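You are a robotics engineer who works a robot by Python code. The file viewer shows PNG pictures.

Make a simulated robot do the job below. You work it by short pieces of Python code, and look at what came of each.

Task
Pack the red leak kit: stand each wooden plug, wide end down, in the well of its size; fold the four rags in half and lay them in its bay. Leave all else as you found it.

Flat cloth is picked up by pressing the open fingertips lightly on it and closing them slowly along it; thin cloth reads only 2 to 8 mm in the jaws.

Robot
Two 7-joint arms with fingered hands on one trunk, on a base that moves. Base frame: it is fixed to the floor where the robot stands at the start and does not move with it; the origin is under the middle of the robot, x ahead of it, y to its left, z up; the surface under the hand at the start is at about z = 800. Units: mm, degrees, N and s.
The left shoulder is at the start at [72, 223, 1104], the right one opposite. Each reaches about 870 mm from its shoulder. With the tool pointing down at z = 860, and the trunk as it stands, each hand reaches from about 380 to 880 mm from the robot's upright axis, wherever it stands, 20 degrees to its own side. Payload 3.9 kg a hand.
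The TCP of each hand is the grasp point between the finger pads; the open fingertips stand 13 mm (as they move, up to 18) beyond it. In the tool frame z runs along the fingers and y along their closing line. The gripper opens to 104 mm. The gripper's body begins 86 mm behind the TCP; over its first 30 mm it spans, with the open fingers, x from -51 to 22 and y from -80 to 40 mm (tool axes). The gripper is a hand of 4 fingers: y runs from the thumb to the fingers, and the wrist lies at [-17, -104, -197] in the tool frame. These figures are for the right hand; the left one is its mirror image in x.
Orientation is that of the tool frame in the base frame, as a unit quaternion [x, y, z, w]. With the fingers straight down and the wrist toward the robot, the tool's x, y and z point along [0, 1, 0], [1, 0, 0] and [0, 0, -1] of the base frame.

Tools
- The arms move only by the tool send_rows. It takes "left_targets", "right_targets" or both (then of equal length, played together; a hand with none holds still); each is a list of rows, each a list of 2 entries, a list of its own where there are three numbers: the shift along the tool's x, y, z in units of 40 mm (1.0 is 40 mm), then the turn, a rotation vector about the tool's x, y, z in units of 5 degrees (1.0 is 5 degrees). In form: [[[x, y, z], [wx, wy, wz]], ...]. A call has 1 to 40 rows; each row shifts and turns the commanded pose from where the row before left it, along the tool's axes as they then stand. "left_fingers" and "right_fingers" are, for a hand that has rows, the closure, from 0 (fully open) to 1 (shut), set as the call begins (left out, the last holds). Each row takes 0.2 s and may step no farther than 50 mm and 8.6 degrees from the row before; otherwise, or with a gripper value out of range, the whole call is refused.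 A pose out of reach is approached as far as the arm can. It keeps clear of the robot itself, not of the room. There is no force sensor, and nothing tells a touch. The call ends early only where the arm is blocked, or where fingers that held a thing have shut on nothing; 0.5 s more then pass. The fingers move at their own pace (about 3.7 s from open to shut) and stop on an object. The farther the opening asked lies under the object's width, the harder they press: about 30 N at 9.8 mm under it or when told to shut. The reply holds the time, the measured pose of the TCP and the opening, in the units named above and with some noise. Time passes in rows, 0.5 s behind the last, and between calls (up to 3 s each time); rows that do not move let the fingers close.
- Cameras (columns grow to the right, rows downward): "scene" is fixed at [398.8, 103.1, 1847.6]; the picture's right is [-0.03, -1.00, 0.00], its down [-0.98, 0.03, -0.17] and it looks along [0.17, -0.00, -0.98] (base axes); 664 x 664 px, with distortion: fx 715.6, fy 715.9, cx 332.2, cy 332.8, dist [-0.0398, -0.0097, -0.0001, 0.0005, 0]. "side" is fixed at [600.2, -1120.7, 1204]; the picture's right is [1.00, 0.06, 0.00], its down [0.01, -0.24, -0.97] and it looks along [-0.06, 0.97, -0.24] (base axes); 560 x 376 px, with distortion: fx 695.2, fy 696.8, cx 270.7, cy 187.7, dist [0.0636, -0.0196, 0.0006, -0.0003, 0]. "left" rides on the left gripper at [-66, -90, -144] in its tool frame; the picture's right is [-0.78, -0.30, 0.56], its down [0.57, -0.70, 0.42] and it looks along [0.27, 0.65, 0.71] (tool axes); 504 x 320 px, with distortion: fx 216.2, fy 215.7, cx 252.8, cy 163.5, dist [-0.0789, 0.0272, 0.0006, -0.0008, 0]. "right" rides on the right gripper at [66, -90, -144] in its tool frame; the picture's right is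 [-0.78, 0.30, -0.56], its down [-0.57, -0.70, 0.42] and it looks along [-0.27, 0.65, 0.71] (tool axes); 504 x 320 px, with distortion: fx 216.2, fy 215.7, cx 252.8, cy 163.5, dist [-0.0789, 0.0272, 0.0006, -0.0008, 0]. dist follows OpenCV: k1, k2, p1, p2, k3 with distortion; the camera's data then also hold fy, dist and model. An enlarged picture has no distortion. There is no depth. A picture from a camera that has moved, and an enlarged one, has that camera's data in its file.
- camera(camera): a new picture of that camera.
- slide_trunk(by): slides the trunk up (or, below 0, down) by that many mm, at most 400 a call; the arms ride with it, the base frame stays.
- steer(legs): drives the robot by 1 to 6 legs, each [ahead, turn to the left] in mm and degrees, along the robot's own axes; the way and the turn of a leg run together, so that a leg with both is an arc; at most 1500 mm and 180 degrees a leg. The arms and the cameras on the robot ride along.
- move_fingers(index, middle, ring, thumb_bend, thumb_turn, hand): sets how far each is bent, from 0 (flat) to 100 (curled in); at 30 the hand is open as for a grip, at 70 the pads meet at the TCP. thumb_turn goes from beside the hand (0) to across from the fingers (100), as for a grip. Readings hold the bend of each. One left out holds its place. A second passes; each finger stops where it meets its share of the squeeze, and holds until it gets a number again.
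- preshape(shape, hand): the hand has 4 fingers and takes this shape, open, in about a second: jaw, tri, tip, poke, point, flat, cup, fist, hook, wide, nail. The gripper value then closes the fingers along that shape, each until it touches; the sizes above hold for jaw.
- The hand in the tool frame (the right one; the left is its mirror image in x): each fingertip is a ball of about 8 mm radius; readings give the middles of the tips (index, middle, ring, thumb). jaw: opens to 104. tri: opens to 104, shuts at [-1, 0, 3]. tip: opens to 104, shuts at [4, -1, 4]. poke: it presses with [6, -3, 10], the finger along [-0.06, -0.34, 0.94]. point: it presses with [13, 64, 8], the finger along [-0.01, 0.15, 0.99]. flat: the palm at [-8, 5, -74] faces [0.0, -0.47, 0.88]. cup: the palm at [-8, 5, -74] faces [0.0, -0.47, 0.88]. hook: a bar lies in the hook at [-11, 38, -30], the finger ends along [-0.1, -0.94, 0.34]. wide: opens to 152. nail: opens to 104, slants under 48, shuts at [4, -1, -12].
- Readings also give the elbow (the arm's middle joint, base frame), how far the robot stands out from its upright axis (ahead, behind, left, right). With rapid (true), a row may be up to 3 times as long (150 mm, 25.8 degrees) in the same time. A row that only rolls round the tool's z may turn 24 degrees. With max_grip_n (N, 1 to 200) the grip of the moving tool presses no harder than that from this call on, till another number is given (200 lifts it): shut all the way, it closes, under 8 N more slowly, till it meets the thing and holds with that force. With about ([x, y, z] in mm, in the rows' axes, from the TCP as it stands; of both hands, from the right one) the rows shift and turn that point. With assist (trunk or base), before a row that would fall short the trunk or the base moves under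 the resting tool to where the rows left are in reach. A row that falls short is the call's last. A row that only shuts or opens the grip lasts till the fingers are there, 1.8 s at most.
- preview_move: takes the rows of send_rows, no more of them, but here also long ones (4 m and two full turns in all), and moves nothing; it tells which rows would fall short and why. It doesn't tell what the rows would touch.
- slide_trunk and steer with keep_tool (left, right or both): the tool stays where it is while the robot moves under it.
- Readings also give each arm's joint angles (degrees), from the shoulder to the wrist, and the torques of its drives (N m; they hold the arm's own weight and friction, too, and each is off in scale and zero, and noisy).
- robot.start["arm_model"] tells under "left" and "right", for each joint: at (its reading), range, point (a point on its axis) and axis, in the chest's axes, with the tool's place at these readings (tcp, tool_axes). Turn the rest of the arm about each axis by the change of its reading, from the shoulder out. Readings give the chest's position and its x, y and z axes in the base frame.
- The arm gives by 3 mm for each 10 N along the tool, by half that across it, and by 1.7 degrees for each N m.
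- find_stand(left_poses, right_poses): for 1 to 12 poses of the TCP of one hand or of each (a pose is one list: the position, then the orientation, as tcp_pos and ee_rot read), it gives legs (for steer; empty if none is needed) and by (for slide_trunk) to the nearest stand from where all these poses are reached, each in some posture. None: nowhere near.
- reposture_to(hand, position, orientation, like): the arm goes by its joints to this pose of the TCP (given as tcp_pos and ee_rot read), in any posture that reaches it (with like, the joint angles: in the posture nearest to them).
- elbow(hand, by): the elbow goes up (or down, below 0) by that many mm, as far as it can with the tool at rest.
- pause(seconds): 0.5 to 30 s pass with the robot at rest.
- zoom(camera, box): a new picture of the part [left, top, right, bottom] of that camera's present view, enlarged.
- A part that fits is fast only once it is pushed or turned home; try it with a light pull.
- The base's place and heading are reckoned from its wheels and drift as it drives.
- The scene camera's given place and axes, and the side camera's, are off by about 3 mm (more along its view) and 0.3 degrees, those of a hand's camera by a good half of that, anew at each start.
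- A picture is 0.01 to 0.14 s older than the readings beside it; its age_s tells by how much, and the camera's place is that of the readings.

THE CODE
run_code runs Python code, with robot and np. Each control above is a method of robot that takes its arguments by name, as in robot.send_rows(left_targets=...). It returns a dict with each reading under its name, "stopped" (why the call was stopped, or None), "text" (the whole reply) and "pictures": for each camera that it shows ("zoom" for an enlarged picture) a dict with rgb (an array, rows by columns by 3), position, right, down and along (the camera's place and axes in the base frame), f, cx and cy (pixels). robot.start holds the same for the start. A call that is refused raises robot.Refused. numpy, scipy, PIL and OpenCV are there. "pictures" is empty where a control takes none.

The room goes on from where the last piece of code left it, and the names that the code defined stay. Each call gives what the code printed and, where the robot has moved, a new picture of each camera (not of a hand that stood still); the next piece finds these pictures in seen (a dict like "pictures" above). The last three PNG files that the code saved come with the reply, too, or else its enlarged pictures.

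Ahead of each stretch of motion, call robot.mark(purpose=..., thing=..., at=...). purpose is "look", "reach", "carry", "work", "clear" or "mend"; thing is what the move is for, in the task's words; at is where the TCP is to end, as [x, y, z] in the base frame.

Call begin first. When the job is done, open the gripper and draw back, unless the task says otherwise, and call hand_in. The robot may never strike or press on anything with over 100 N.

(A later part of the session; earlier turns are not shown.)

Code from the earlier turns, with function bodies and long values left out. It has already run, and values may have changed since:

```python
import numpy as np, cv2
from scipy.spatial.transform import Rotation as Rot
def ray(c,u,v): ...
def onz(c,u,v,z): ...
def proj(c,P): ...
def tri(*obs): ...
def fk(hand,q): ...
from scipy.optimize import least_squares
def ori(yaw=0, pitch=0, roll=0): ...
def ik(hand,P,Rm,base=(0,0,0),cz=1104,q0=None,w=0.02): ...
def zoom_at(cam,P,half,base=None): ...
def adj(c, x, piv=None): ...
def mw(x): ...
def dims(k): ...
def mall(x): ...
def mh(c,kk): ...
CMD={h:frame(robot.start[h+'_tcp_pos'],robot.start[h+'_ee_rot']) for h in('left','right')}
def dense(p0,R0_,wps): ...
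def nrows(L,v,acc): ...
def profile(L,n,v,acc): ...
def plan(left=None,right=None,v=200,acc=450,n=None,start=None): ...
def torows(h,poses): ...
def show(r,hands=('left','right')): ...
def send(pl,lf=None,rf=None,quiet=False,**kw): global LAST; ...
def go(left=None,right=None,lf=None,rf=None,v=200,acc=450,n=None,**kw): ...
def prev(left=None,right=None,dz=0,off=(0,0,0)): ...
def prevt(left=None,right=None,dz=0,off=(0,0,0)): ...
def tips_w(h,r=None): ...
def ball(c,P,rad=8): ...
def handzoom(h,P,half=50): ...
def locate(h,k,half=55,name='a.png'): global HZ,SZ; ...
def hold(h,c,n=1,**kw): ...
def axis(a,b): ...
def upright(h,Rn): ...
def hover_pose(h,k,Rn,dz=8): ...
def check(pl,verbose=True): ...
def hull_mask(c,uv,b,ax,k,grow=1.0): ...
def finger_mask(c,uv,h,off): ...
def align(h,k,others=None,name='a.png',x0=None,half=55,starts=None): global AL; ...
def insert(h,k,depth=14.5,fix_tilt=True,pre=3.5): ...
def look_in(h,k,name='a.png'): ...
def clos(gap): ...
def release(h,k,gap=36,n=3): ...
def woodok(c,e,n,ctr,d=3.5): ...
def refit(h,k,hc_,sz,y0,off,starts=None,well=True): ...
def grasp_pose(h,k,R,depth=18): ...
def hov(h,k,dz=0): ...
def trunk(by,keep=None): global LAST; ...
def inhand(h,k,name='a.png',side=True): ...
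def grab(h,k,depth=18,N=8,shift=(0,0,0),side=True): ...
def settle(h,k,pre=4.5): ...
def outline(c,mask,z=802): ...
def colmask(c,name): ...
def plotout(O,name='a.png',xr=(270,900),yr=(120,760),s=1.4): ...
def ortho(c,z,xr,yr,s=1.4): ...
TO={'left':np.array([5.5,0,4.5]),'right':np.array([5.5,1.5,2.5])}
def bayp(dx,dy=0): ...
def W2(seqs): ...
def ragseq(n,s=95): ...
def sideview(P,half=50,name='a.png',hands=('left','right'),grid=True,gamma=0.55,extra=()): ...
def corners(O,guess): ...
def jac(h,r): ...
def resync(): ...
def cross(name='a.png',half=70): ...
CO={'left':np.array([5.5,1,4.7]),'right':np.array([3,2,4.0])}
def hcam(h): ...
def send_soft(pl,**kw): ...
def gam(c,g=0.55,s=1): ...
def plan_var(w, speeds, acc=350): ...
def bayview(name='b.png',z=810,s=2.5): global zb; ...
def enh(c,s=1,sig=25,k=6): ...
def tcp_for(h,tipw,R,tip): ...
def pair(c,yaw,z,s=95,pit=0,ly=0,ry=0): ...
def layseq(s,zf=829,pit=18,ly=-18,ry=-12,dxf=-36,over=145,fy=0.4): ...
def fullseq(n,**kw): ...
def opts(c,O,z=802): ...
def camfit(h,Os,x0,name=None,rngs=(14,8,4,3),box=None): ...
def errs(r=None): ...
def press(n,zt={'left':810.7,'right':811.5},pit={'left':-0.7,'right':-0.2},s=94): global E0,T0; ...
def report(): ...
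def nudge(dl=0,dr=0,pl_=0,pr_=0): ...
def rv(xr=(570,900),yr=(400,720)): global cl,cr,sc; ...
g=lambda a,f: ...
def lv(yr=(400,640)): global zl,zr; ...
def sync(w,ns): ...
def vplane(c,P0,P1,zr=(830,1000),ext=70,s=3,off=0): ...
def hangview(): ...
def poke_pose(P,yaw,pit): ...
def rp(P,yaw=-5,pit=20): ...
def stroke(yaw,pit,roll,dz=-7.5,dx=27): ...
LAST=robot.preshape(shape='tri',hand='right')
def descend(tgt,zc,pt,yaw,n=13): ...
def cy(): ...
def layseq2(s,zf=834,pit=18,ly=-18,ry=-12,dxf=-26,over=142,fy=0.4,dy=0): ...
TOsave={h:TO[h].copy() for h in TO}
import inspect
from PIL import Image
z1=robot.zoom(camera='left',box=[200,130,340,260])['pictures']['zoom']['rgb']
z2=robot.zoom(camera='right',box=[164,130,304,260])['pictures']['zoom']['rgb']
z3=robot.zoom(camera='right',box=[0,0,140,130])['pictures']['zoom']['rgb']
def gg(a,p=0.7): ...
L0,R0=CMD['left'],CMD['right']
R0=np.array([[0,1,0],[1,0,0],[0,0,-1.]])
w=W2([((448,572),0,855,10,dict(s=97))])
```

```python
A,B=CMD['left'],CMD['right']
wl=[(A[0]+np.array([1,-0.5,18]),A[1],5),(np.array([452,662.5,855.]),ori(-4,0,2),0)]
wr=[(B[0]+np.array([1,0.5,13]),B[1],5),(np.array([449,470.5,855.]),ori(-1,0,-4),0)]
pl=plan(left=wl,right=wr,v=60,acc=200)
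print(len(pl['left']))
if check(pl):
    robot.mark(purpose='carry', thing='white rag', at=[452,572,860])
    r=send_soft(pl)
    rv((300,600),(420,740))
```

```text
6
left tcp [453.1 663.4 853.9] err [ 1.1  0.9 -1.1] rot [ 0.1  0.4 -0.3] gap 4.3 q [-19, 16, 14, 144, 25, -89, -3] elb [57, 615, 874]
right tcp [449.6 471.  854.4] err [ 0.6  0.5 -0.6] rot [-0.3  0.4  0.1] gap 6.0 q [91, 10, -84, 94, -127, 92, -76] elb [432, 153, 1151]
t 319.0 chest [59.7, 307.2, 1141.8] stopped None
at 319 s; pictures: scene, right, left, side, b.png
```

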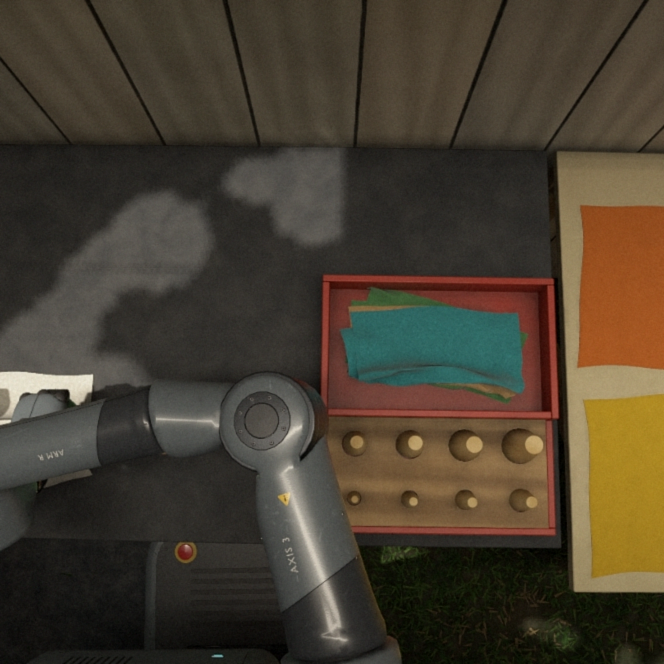

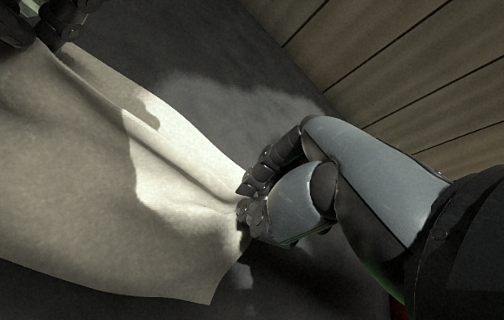

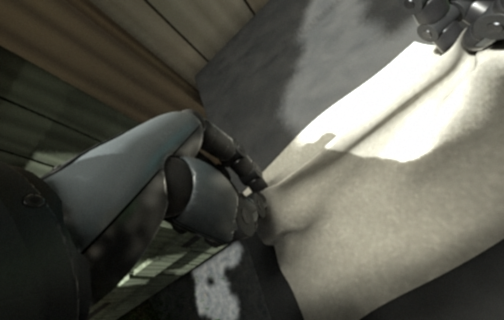

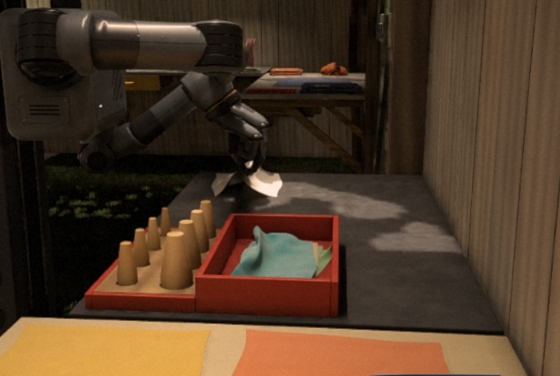

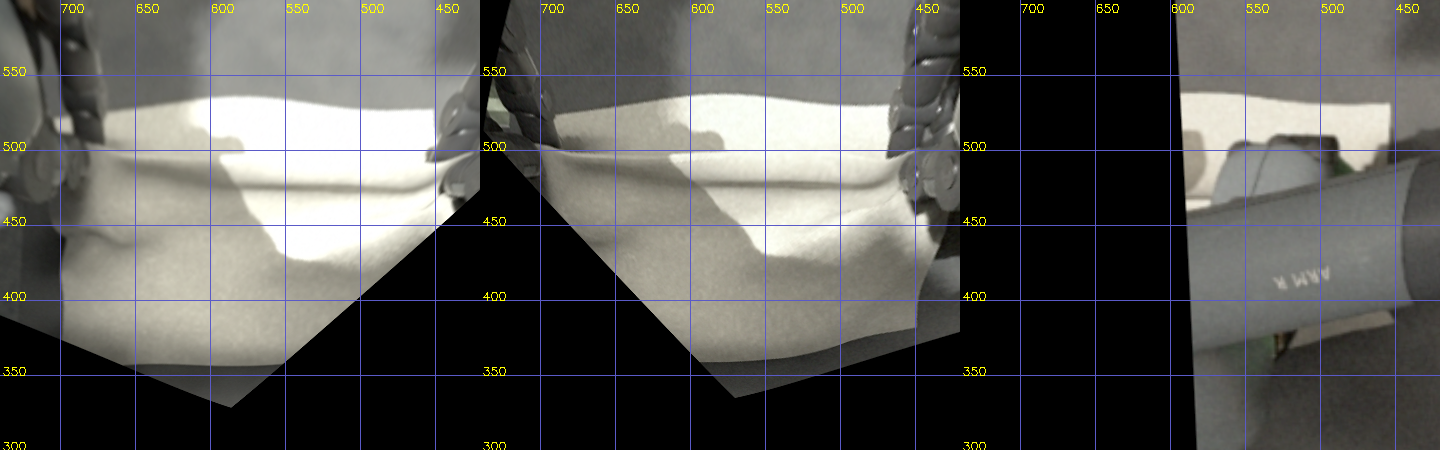

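```python
print(layseq2(97,zf=840))
seq=[((505,566,),0,918,25,dict(s=97,ly=-4,ry=-1)),((600,500),0,975,40,dict(s=97,pit=3,ly=-5,ry=-2))]
w1=W2(seq)
TOsh={h:TO[h].copy() for h in TO}; COsh={h:CO[h].copy() for h in CO}
for h in TO: TO[h]=TOsave[h].copy()
w2=W2([((690,200),0,982,0,dict(s=97,pit=8,ly=-8,ry=-5))])
w={h:w1[h]+w2[h] for h in w1}
pl=plan_var(w,[80,130,170])
print(len(pl['left']), check(pl))
w3=W2(layseq2(97,zf=840))
wall={h:w[h]+w3[h] for h in w}
pla=plan_var(wall,[80,130,170,170,110,100,100,80,60,55])
print(len(pla['left']))
```

```text
[(array([693.7, -57.8]), -2.45, 982, 45, {'s': 97, 'pit': 18, 'ly': -18, 'ry': -12}), (array([688.7, -57.6]), -2.45, 928, 25, {'s': 97, 'pit': 18, 'ly': -18, 'ry': -12}), (array([643.7, -55.6]), -2.45, 900, 25, {'s': 97, 'pit': 14.4, 'ly': -14.4, 'ry': -9.600000000000001}), (array([596.8, -53.6]), -2.45, 886, 25, {'s': 97, 'pit': 9.0, 'ly': -9.0, 'ry': -6.0}), (array([544.8, -51.4]), -2.45, 877, 15, {'s': 97, 'pit': 4.5, 'ly': -7.2, 'ry': -4.800000000000001}), (array([529.8, -50.8]), -2.45, 858, 10, {'s': 97, 'pit': 2, 'ly': -7.2, 'ry': -4.800000000000001}), (array([525.8, -50.6]), -2.45, 840, 0, {'s': 97, 'pit': 2, 'ly': -7.2, 'ry': -4.800000000000001})]
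21 True
43
at 319 s; pictures: scene, side
```

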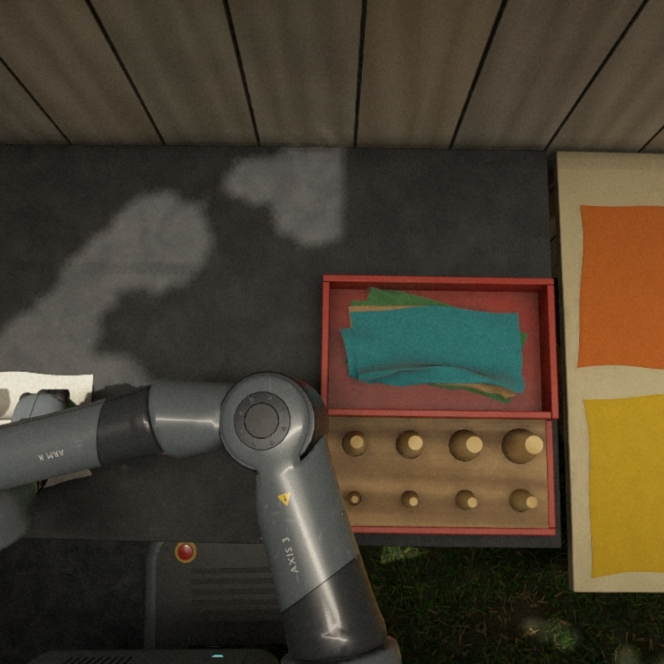

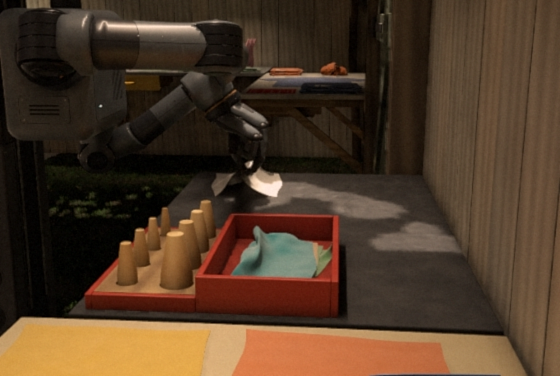

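```python
robot.mark(purpose='carry', thing='white rag', at=[690,200,982])
r=send_soft(pl)
CO['left']=np.array([7,0.5,4.8]); CO['right']=np.array([8,6,8.])
hangview()
```

```text
left tcp [685.  297.7 975. ] err [ 1.8  0.7 -2.5] rot [-0.1  0.1 -0.2] gap 4.2 q [45, 13, -35, 102, 10, -92, 43] elb [365, 546, 958]
right tcp [684.6  99.5 976.6] err [ 1.9  0.7 -0.4] rot [-0.1  0.4  0.2] gap 6.0 q [82, 78, -76, 102, -116, 58, -122] elb [314, -145, 1212]
t 324.3 chest [59.8, 306.8, 1141.4] stopped None
at 324 s; pictures: scene, right, left, side, c.png, a.png, b.png
```

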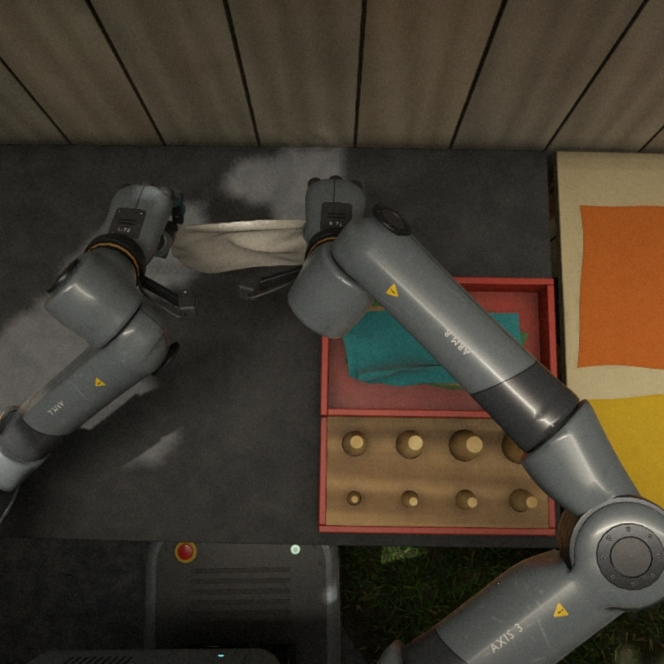

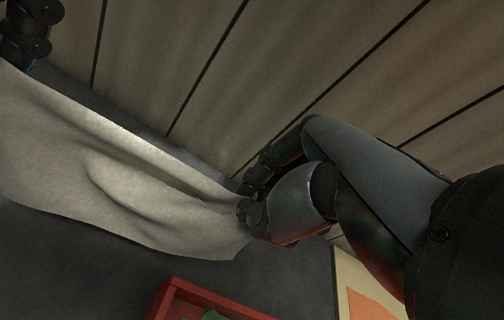

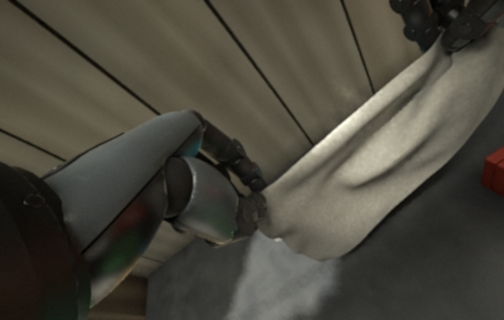

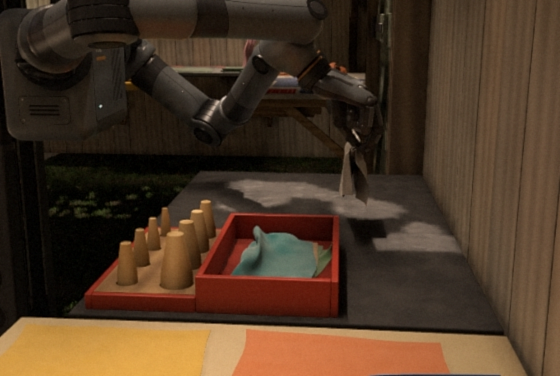

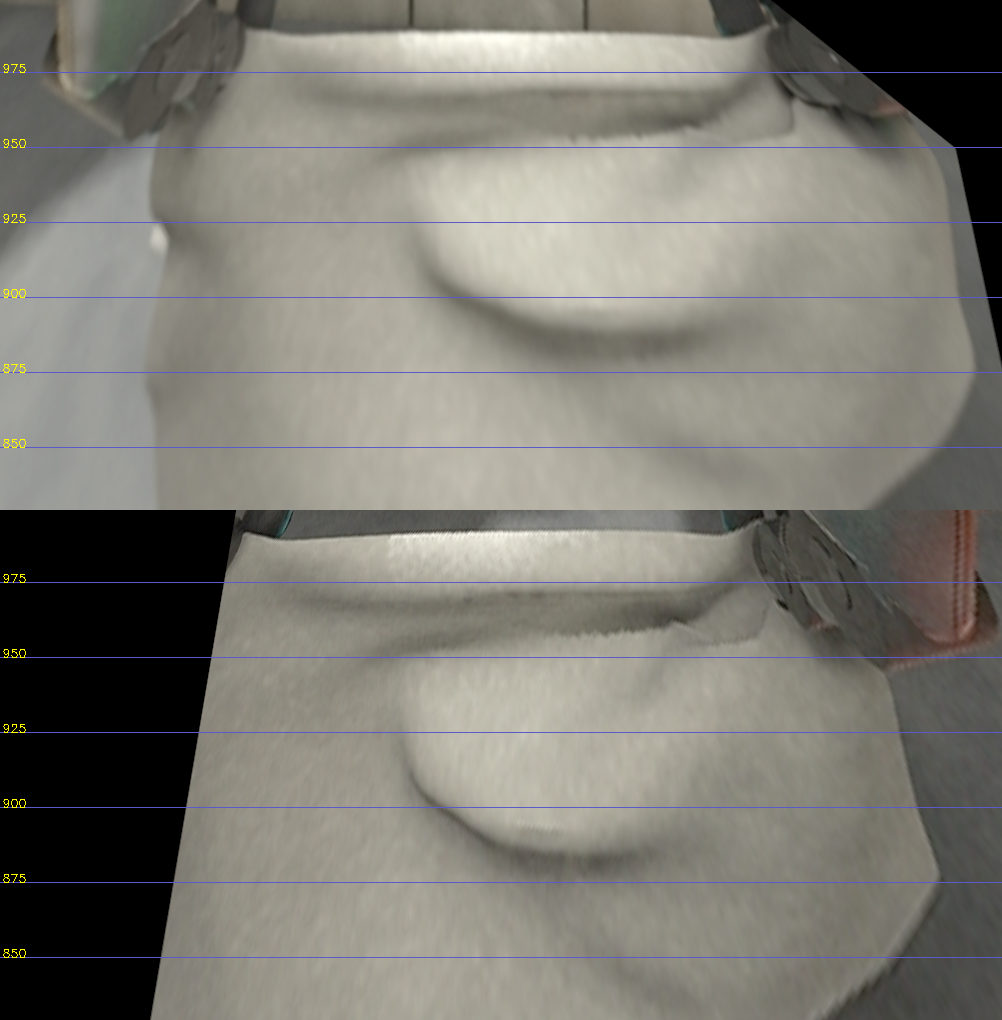

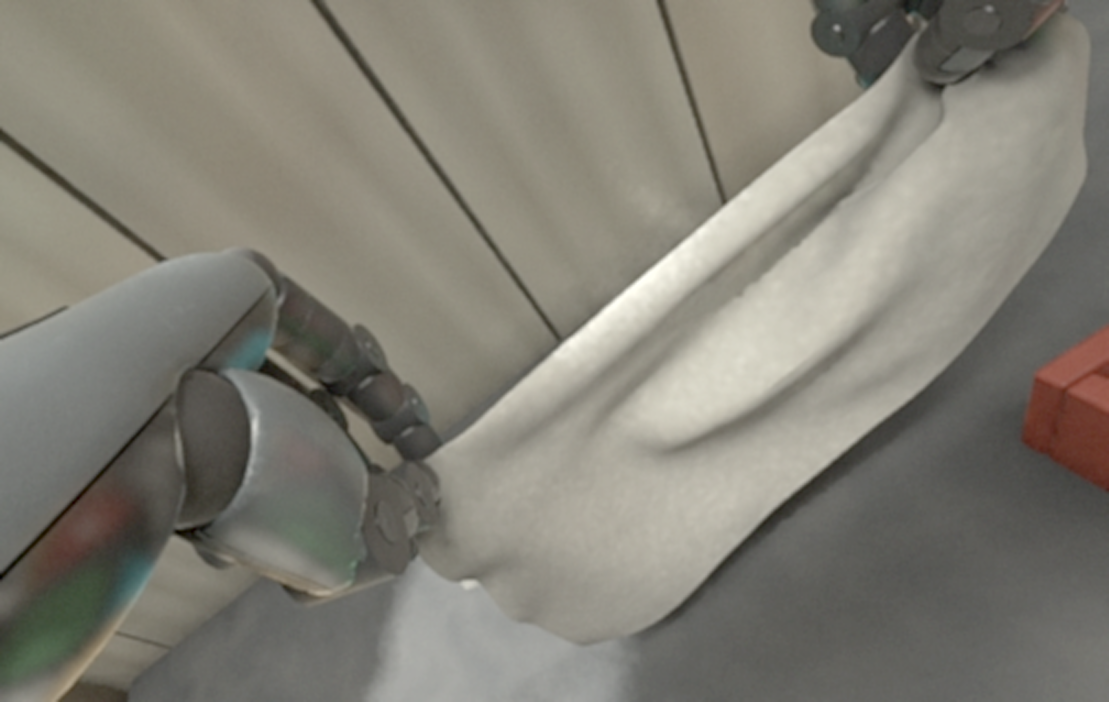

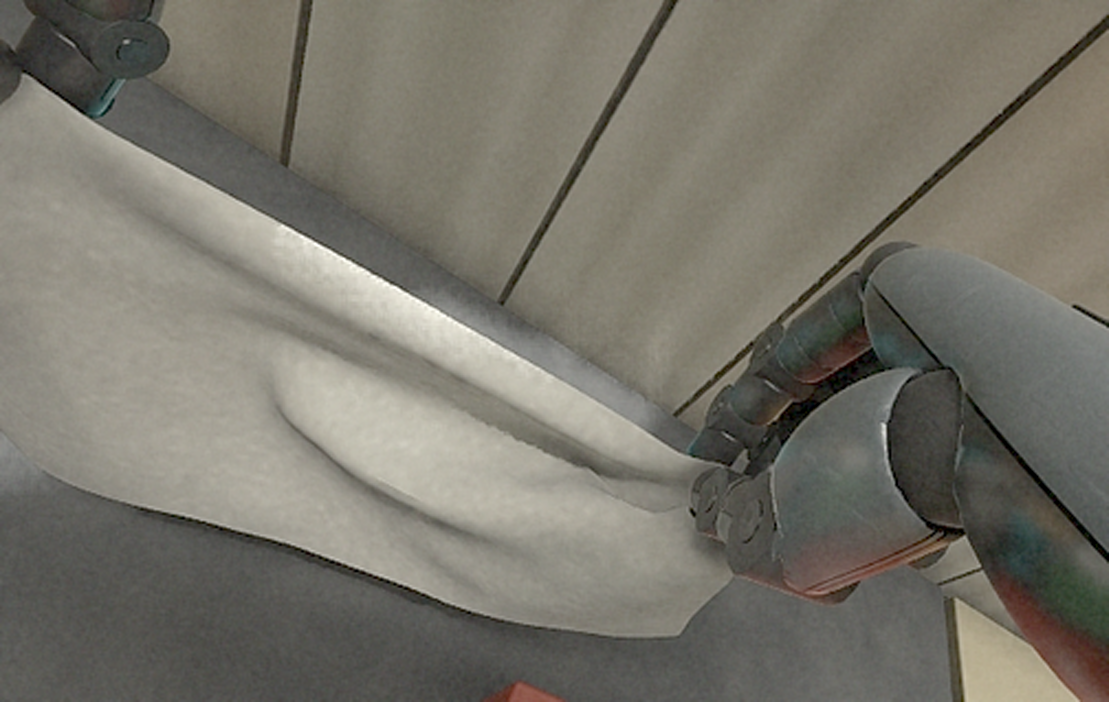

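```python
z=robot.zoom(camera='side',box=[310,115,410,215])['pictures']['zoom']
a=(255*(z['rgb']/255.)**0.55).astype(np.uint8)
Image.fromarray(a).resize((900,900),Image.BICUBIC).save('a.png')
print(z['rgb'].shape,z['f'],z['cx'],z['cy'])
ZS=z
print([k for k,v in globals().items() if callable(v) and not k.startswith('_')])
print(robot.start['arm_model']['left'])
```

```text
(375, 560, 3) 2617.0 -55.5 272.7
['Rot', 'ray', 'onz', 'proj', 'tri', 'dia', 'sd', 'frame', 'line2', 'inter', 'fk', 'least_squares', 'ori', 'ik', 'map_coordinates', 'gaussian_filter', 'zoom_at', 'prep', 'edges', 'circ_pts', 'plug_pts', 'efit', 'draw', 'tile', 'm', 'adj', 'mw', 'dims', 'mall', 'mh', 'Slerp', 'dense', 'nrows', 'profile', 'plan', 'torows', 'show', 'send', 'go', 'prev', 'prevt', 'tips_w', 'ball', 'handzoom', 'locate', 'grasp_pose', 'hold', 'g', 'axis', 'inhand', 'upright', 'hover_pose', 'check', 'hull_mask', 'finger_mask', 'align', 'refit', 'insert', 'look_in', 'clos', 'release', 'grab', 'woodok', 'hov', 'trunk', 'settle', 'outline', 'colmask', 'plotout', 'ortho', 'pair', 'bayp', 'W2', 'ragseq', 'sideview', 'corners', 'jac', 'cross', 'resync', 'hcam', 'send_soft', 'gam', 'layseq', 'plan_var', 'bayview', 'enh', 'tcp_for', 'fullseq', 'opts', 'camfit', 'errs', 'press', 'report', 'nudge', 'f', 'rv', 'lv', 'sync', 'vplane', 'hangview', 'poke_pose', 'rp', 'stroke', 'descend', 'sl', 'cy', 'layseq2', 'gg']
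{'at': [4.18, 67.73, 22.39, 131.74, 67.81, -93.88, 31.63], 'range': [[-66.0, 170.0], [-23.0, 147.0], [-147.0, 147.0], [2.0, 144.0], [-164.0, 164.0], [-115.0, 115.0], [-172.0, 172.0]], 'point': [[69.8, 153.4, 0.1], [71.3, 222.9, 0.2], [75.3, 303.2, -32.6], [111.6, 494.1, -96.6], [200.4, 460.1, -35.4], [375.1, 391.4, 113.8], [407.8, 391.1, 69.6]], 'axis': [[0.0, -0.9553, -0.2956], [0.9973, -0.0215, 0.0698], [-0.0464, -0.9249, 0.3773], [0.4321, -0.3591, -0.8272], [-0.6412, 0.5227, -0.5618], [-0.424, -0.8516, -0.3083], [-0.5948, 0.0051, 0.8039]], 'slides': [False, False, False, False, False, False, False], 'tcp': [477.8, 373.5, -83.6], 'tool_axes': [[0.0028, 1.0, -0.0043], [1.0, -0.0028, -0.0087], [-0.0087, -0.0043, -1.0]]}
at 324 s; pictures: a.png
```

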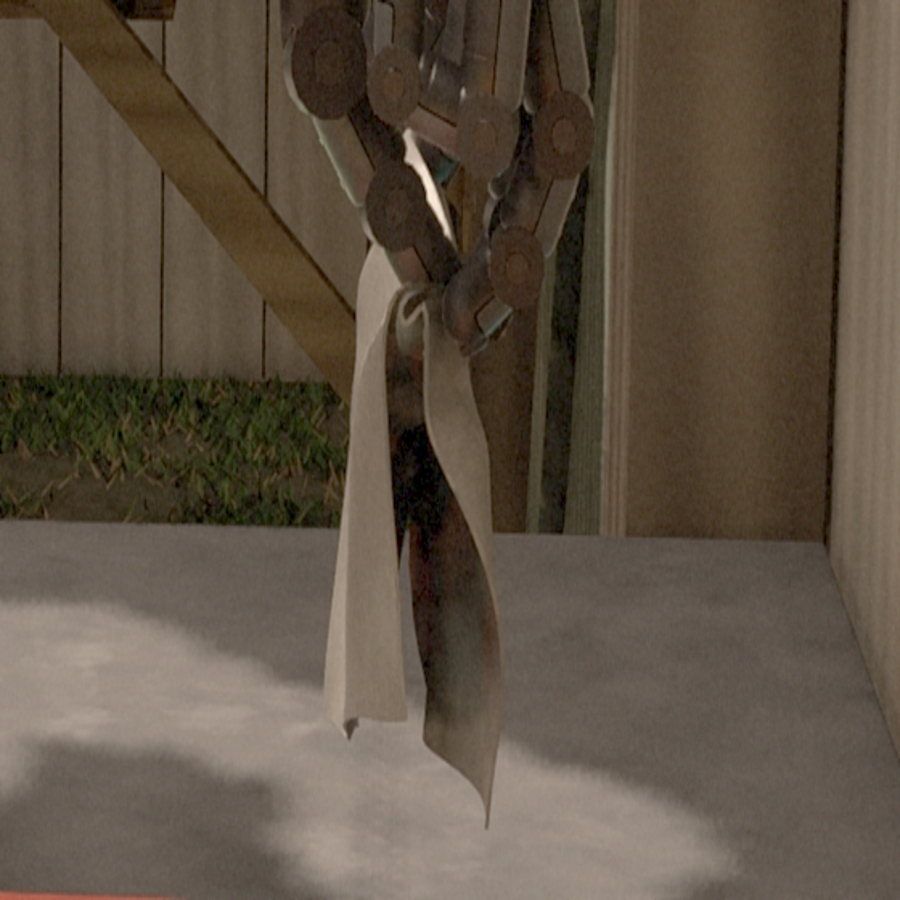

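```python
w=W2(layseq2(97,zf=840))
pl=plan_var(w,[170,110,100,100,80,60,55])
print(len(pl['left']), check(pl))
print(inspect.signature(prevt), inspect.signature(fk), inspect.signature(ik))
try:
    print(prevt(pl))
except Exception as e: print(e)
bayview('a.png')
```

```text
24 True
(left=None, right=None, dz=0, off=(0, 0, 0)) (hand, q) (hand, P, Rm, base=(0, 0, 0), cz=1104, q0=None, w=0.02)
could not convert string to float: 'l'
at 324 s; pictures: scene, side, a.png
```

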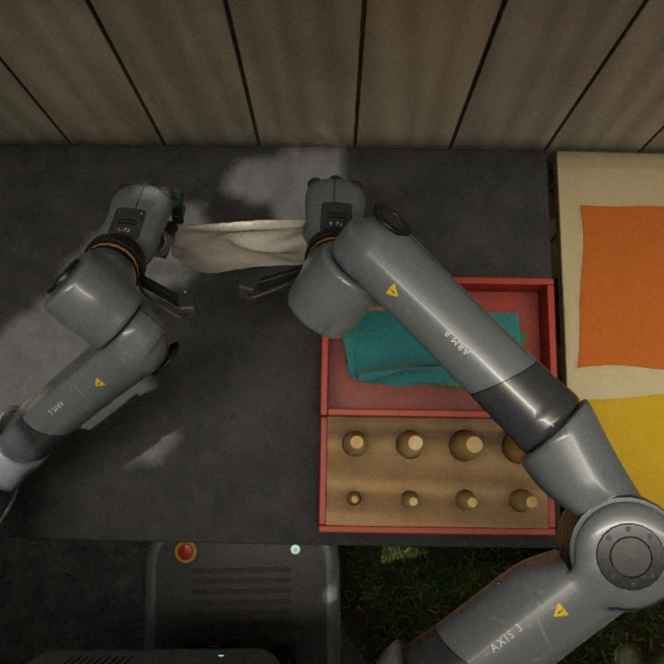

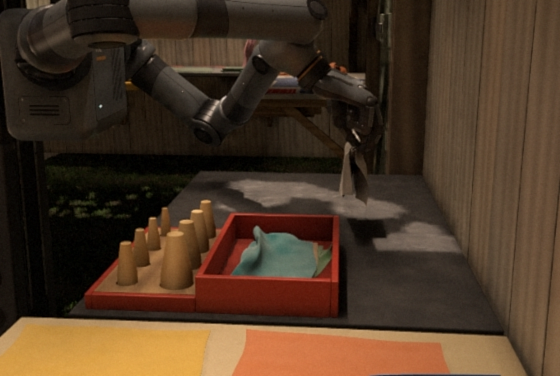

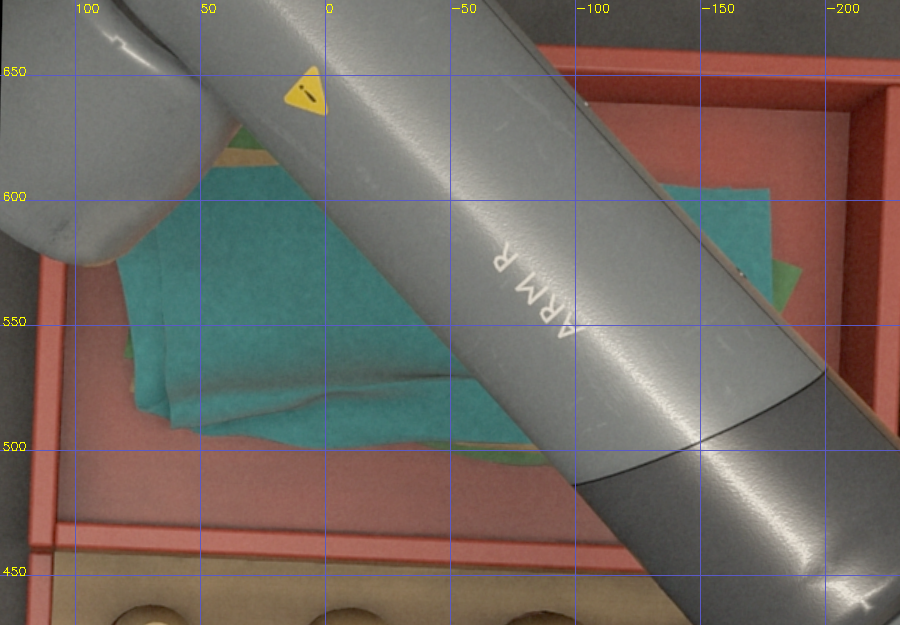

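```python
q0=np.array(LAST['left_joint angles'],float)
am=robot.start['arm_model']['left']
def chain(hand,q):
    am=robot.start['arm_model'][hand]
    P=[np.array(p,float) for p in am['point']]+[np.array(am['tcp'],float)]
    Ax=[np.array(a,float) for a in am['axis']]
    T=np.array(am['tool_axes'],float)
    for i in range(7):
        Rm=Rot.from_rotvec(Ax[i]/np.linalg.norm(Ax[i])*np.radians(q[i]-am['at'][i])).as_matrix()
        for j in range(i+1,8): P[j]=P[i]+Rm@(P[j]-P[i])
        for j in range(i+1,7): Ax[j]=Rm@Ax[j]
        T=T@Rm.T
    C=np.array(LAST['chest axes']).T; c=np.array(LAST['chest position'])
    return np.array([c+C@p for p in P]), C@T.T
def track(hand,poses,q0):
    q=q0.copy(); out=[]
    for P,Rm in poses:
        qq=q.copy()
        def res(x):
            pts,T=chain(hand,x)
            return np.r_[pts[-1]-P, 300*Rot.from_matrix(T@Rm.T).as_rotvec(), 0.02*(x-qq)]
        q=least_squares(res,q).x
        out.append((q.copy(),chain(hand,q)[0]))
    return out
for h in ('left','right'):
    o=track(h,pl[h],np.array(LAST[h+' joint angles'.replace(' ','_',1)],float))
    for q,P in o[::4]+o[-1:]:
        print(h,np.round(q),'elb',np.round(P[3]),'wr',np.round(P[5]),'tcp',np.round(P[7]))
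```

```text
left [ 45.  12. -36. 102.   9. -92.  43.] elb [367. 540. 959.] wr [ 555.  324. 1157.] tcp [683. 288. 978.]
left [ 54.   2. -44.  87.   5. -83.  49.] elb [381. 477. 983.] wr [ 550.  218. 1145.] tcp [687. 165. 978.]
left [ 64. -10. -50.  65.   3. -69.  54.] elb [ 380.  405. 1022.] wr [ 546.  117. 1124.] tcp [690.  45. 970.]
left [ 58. -11. -55.  65.  -2. -69.  60.] elb [362. 406. 993.] wr [ 518.  105. 1068.] tcp [660.  40. 907.]
left [ 51. -15. -58.  71.  -4. -84.  66.] elb [336. 397. 970.] wr [ 462.   86. 1060.] tcp [588.  44. 881.]
left [ 46. -16. -61.  77.  -4. -91.  67.] elb [317. 396. 952.] wr [ 424.   82. 1054.] tcp [535.  46. 863.]
left [ 43. -16. -63.  76.  -5. -89.  69.] elb [309. 400. 943.] wr [ 416.   81. 1028.] tcp [523.  46. 836.]
right [  81.   79.  -76.  104. -117.   57. -121.] elb [ 306. -150. 1213.] wr [ 550.   85. 1156.] tcp [683.  90. 977.]
right [  76.   94.  -77.  103. -116.   45. -127.] elb [ 240. -180. 1221.] wr [ 536.  -24. 1145.] tcp [682. -33. 977.]
right [  71.  102.  -81.   95. -113.   30. -134.] elb [ 201. -190. 1225.] wr [ 522. -129. 1124.] tcp [ 682. -153.  969.]
right [  66.  102.  -84.   98. -119.   24. -128.] elb [ 194. -193. 1219.] wr [ 497. -139. 1067.] tcp [ 651. -158.  907.]
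right [  63.  111.  -88.  104. -101.   19. -149.] elb [ 154. -193. 1233.] wr [ 446. -152. 1059.] tcp [ 579. -154.  880.]
right [  60.  116.  -91.  110.  -93.   18. -158.] elb [ 128. -189. 1245.] wr [ 409. -154. 1053.] tcp [ 526. -152.  863.]
right [  59.  115.  -93.  109.  -98.   16. -154.] elb [ 135. -191. 1239.] wr [ 402. -154. 1028.] tcp [ 514. -152.  835.]
at 324 s; pictures: none, as the robot has not moved
```

```python
robot.mark(purpose='carry', thing='white rag', at=[526,-51,840])
r=send_soft(pl)
bayview('a.png')
```

```text
left tcp [523.1  46.8 833.9] err [-0.1  0.5 -1.6] rot [ 0.1  0.6 -0. ] gap 4.0 q [72, -1, -84, 84, 30, -84, 95] elb [403, 432, 1044]
right tcp [ 515.1 -151.4  836.2] err [0.7 0.3 1.2] rot [-0.4  0.2 -0.1] gap 6.0 q [56, 115, -90, 109, -99, 17, -152] elb [136, -190, 1240]
t 329.7 chest [59.7, 306.6, 1141.7] stopped None
at 330 s; pictures: scene, right, left, side, a.png
```

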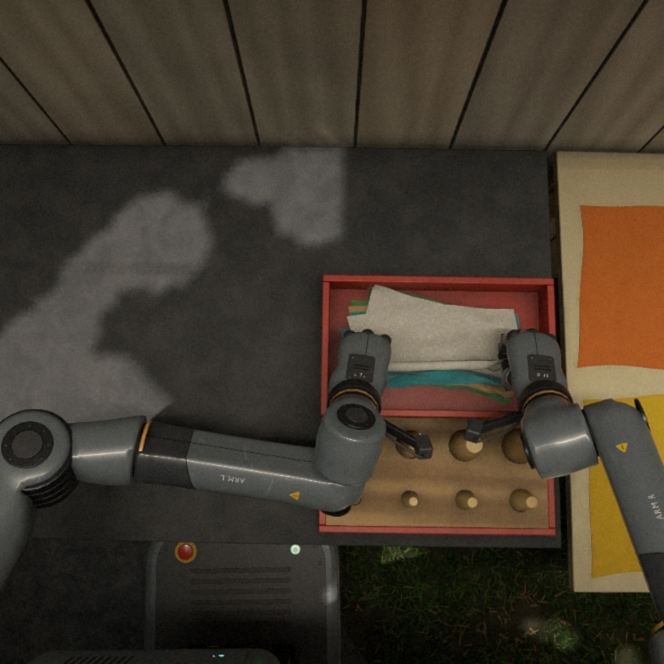

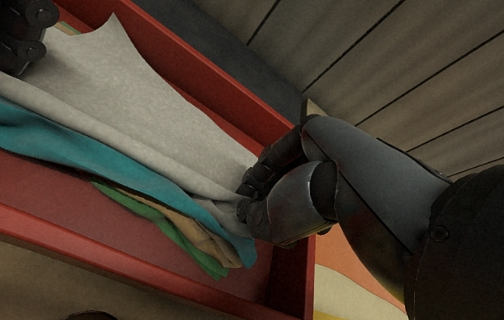

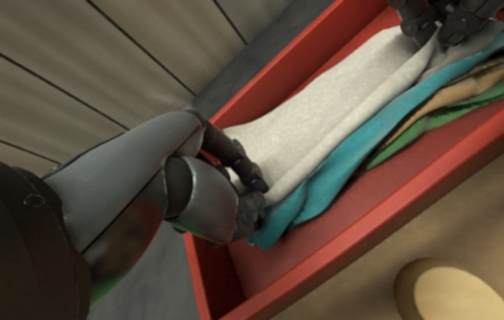

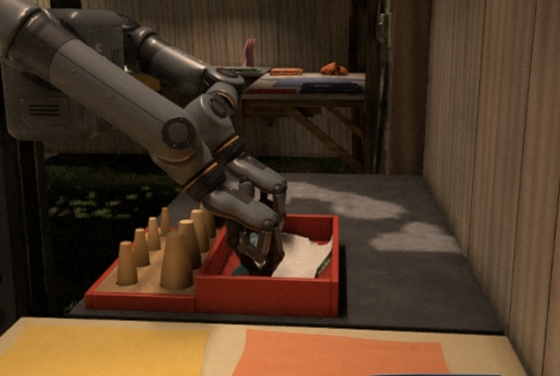

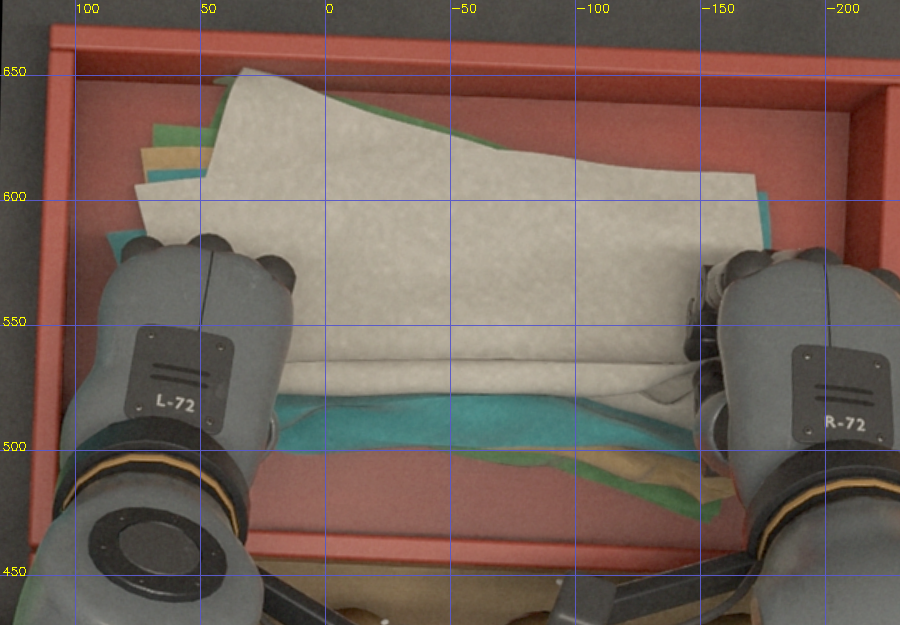

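```python
def zz(cam,box,p=0.65,sc=2):
    z=robot.zoom(camera=cam,box=box)['pictures']['zoom']
    a=(255*(z['rgb']/255.)**p).astype(np.uint8)
    return Image.fromarray(a).resize((int(a.shape[1]*sc),int(a.shape[0]*sc)),Image.BICUBIC),z
i1,z1=zz('right',[0,0,200,127]); i1.save('a.png')
i2,z2=zz('side',[235,205,345,279]); i2.save('b.png')
i3,z3=zz('scene',[325,270,435,380],sc=1.4); i3.save('c.png')
```

```text
at 330 s; pictures: a.png, b.png, c.png
```

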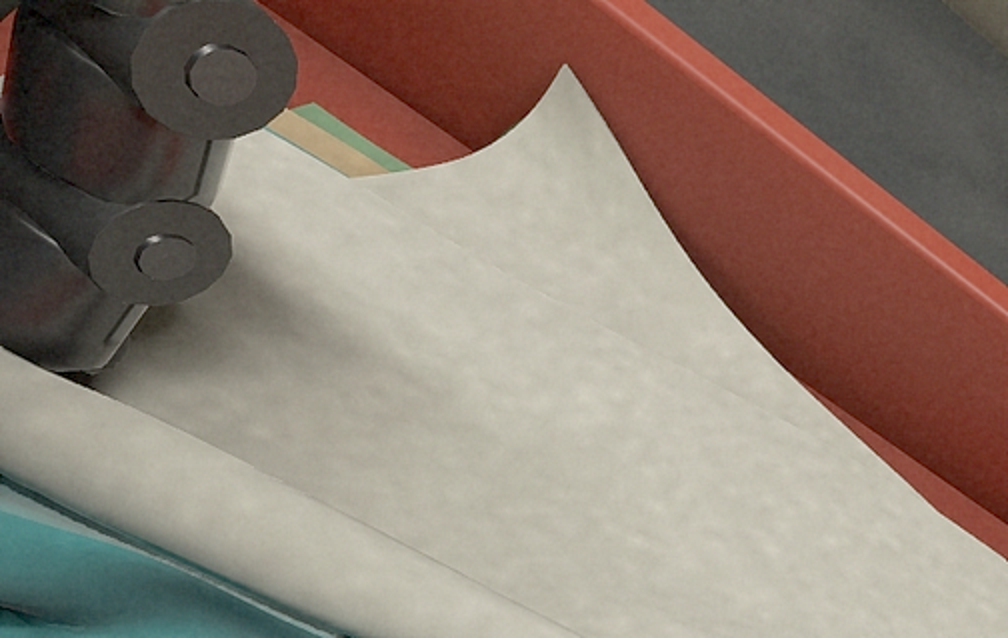

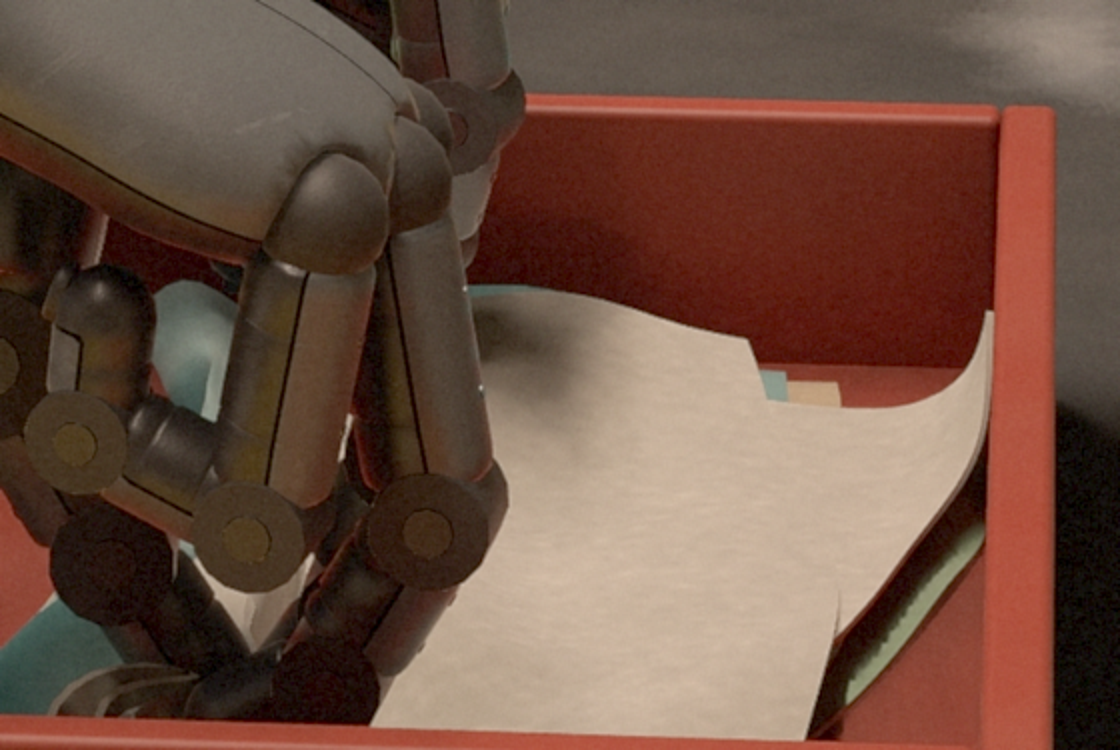

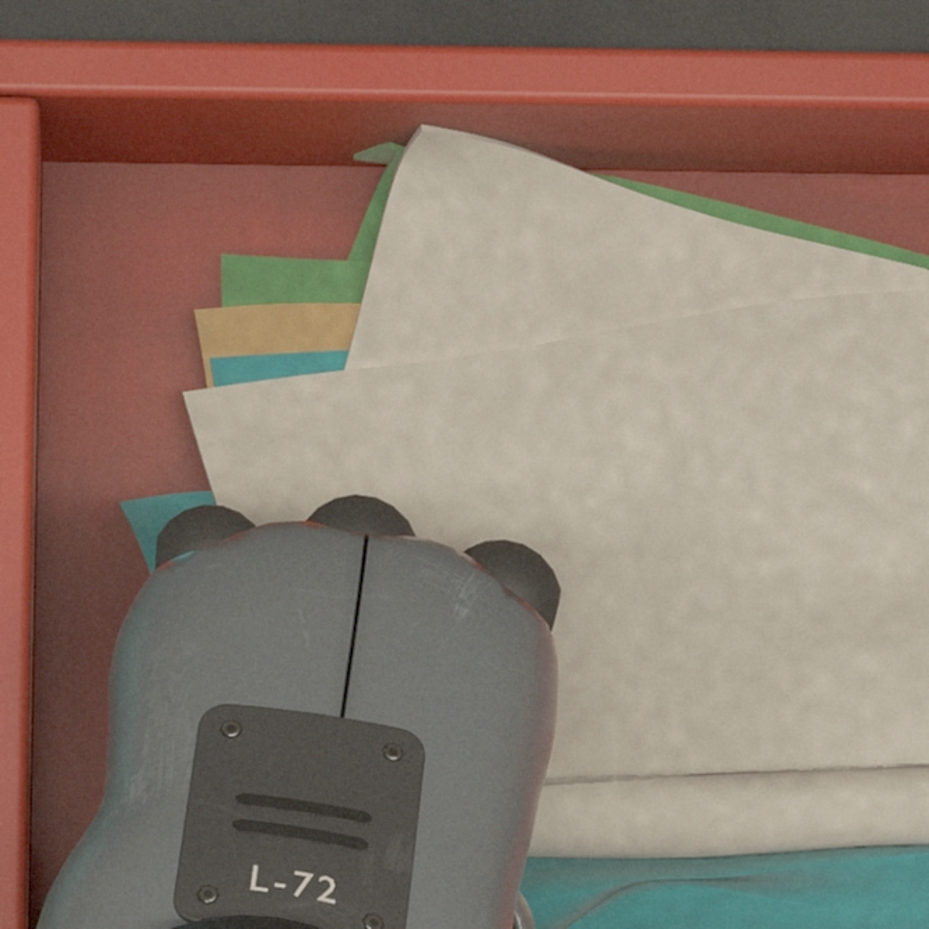

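```python
i1,z1=zz('right',[180,130,360,310],p=0.5,sc=2.6); i1.save('a.png')
i2,z2=zz('left',[330,0,504,110],p=0.6); i2.save('b.png')
i3,z3=zz('scene',[460,290,570,400],sc=1.4); i3.save('c.png')
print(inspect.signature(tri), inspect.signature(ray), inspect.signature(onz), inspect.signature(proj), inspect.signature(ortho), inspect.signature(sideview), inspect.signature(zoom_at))
```

```text
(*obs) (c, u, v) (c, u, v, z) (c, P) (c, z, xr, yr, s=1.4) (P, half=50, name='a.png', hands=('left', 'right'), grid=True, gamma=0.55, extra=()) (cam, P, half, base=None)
at 330 s; pictures: a.png, b.png, c.png
```

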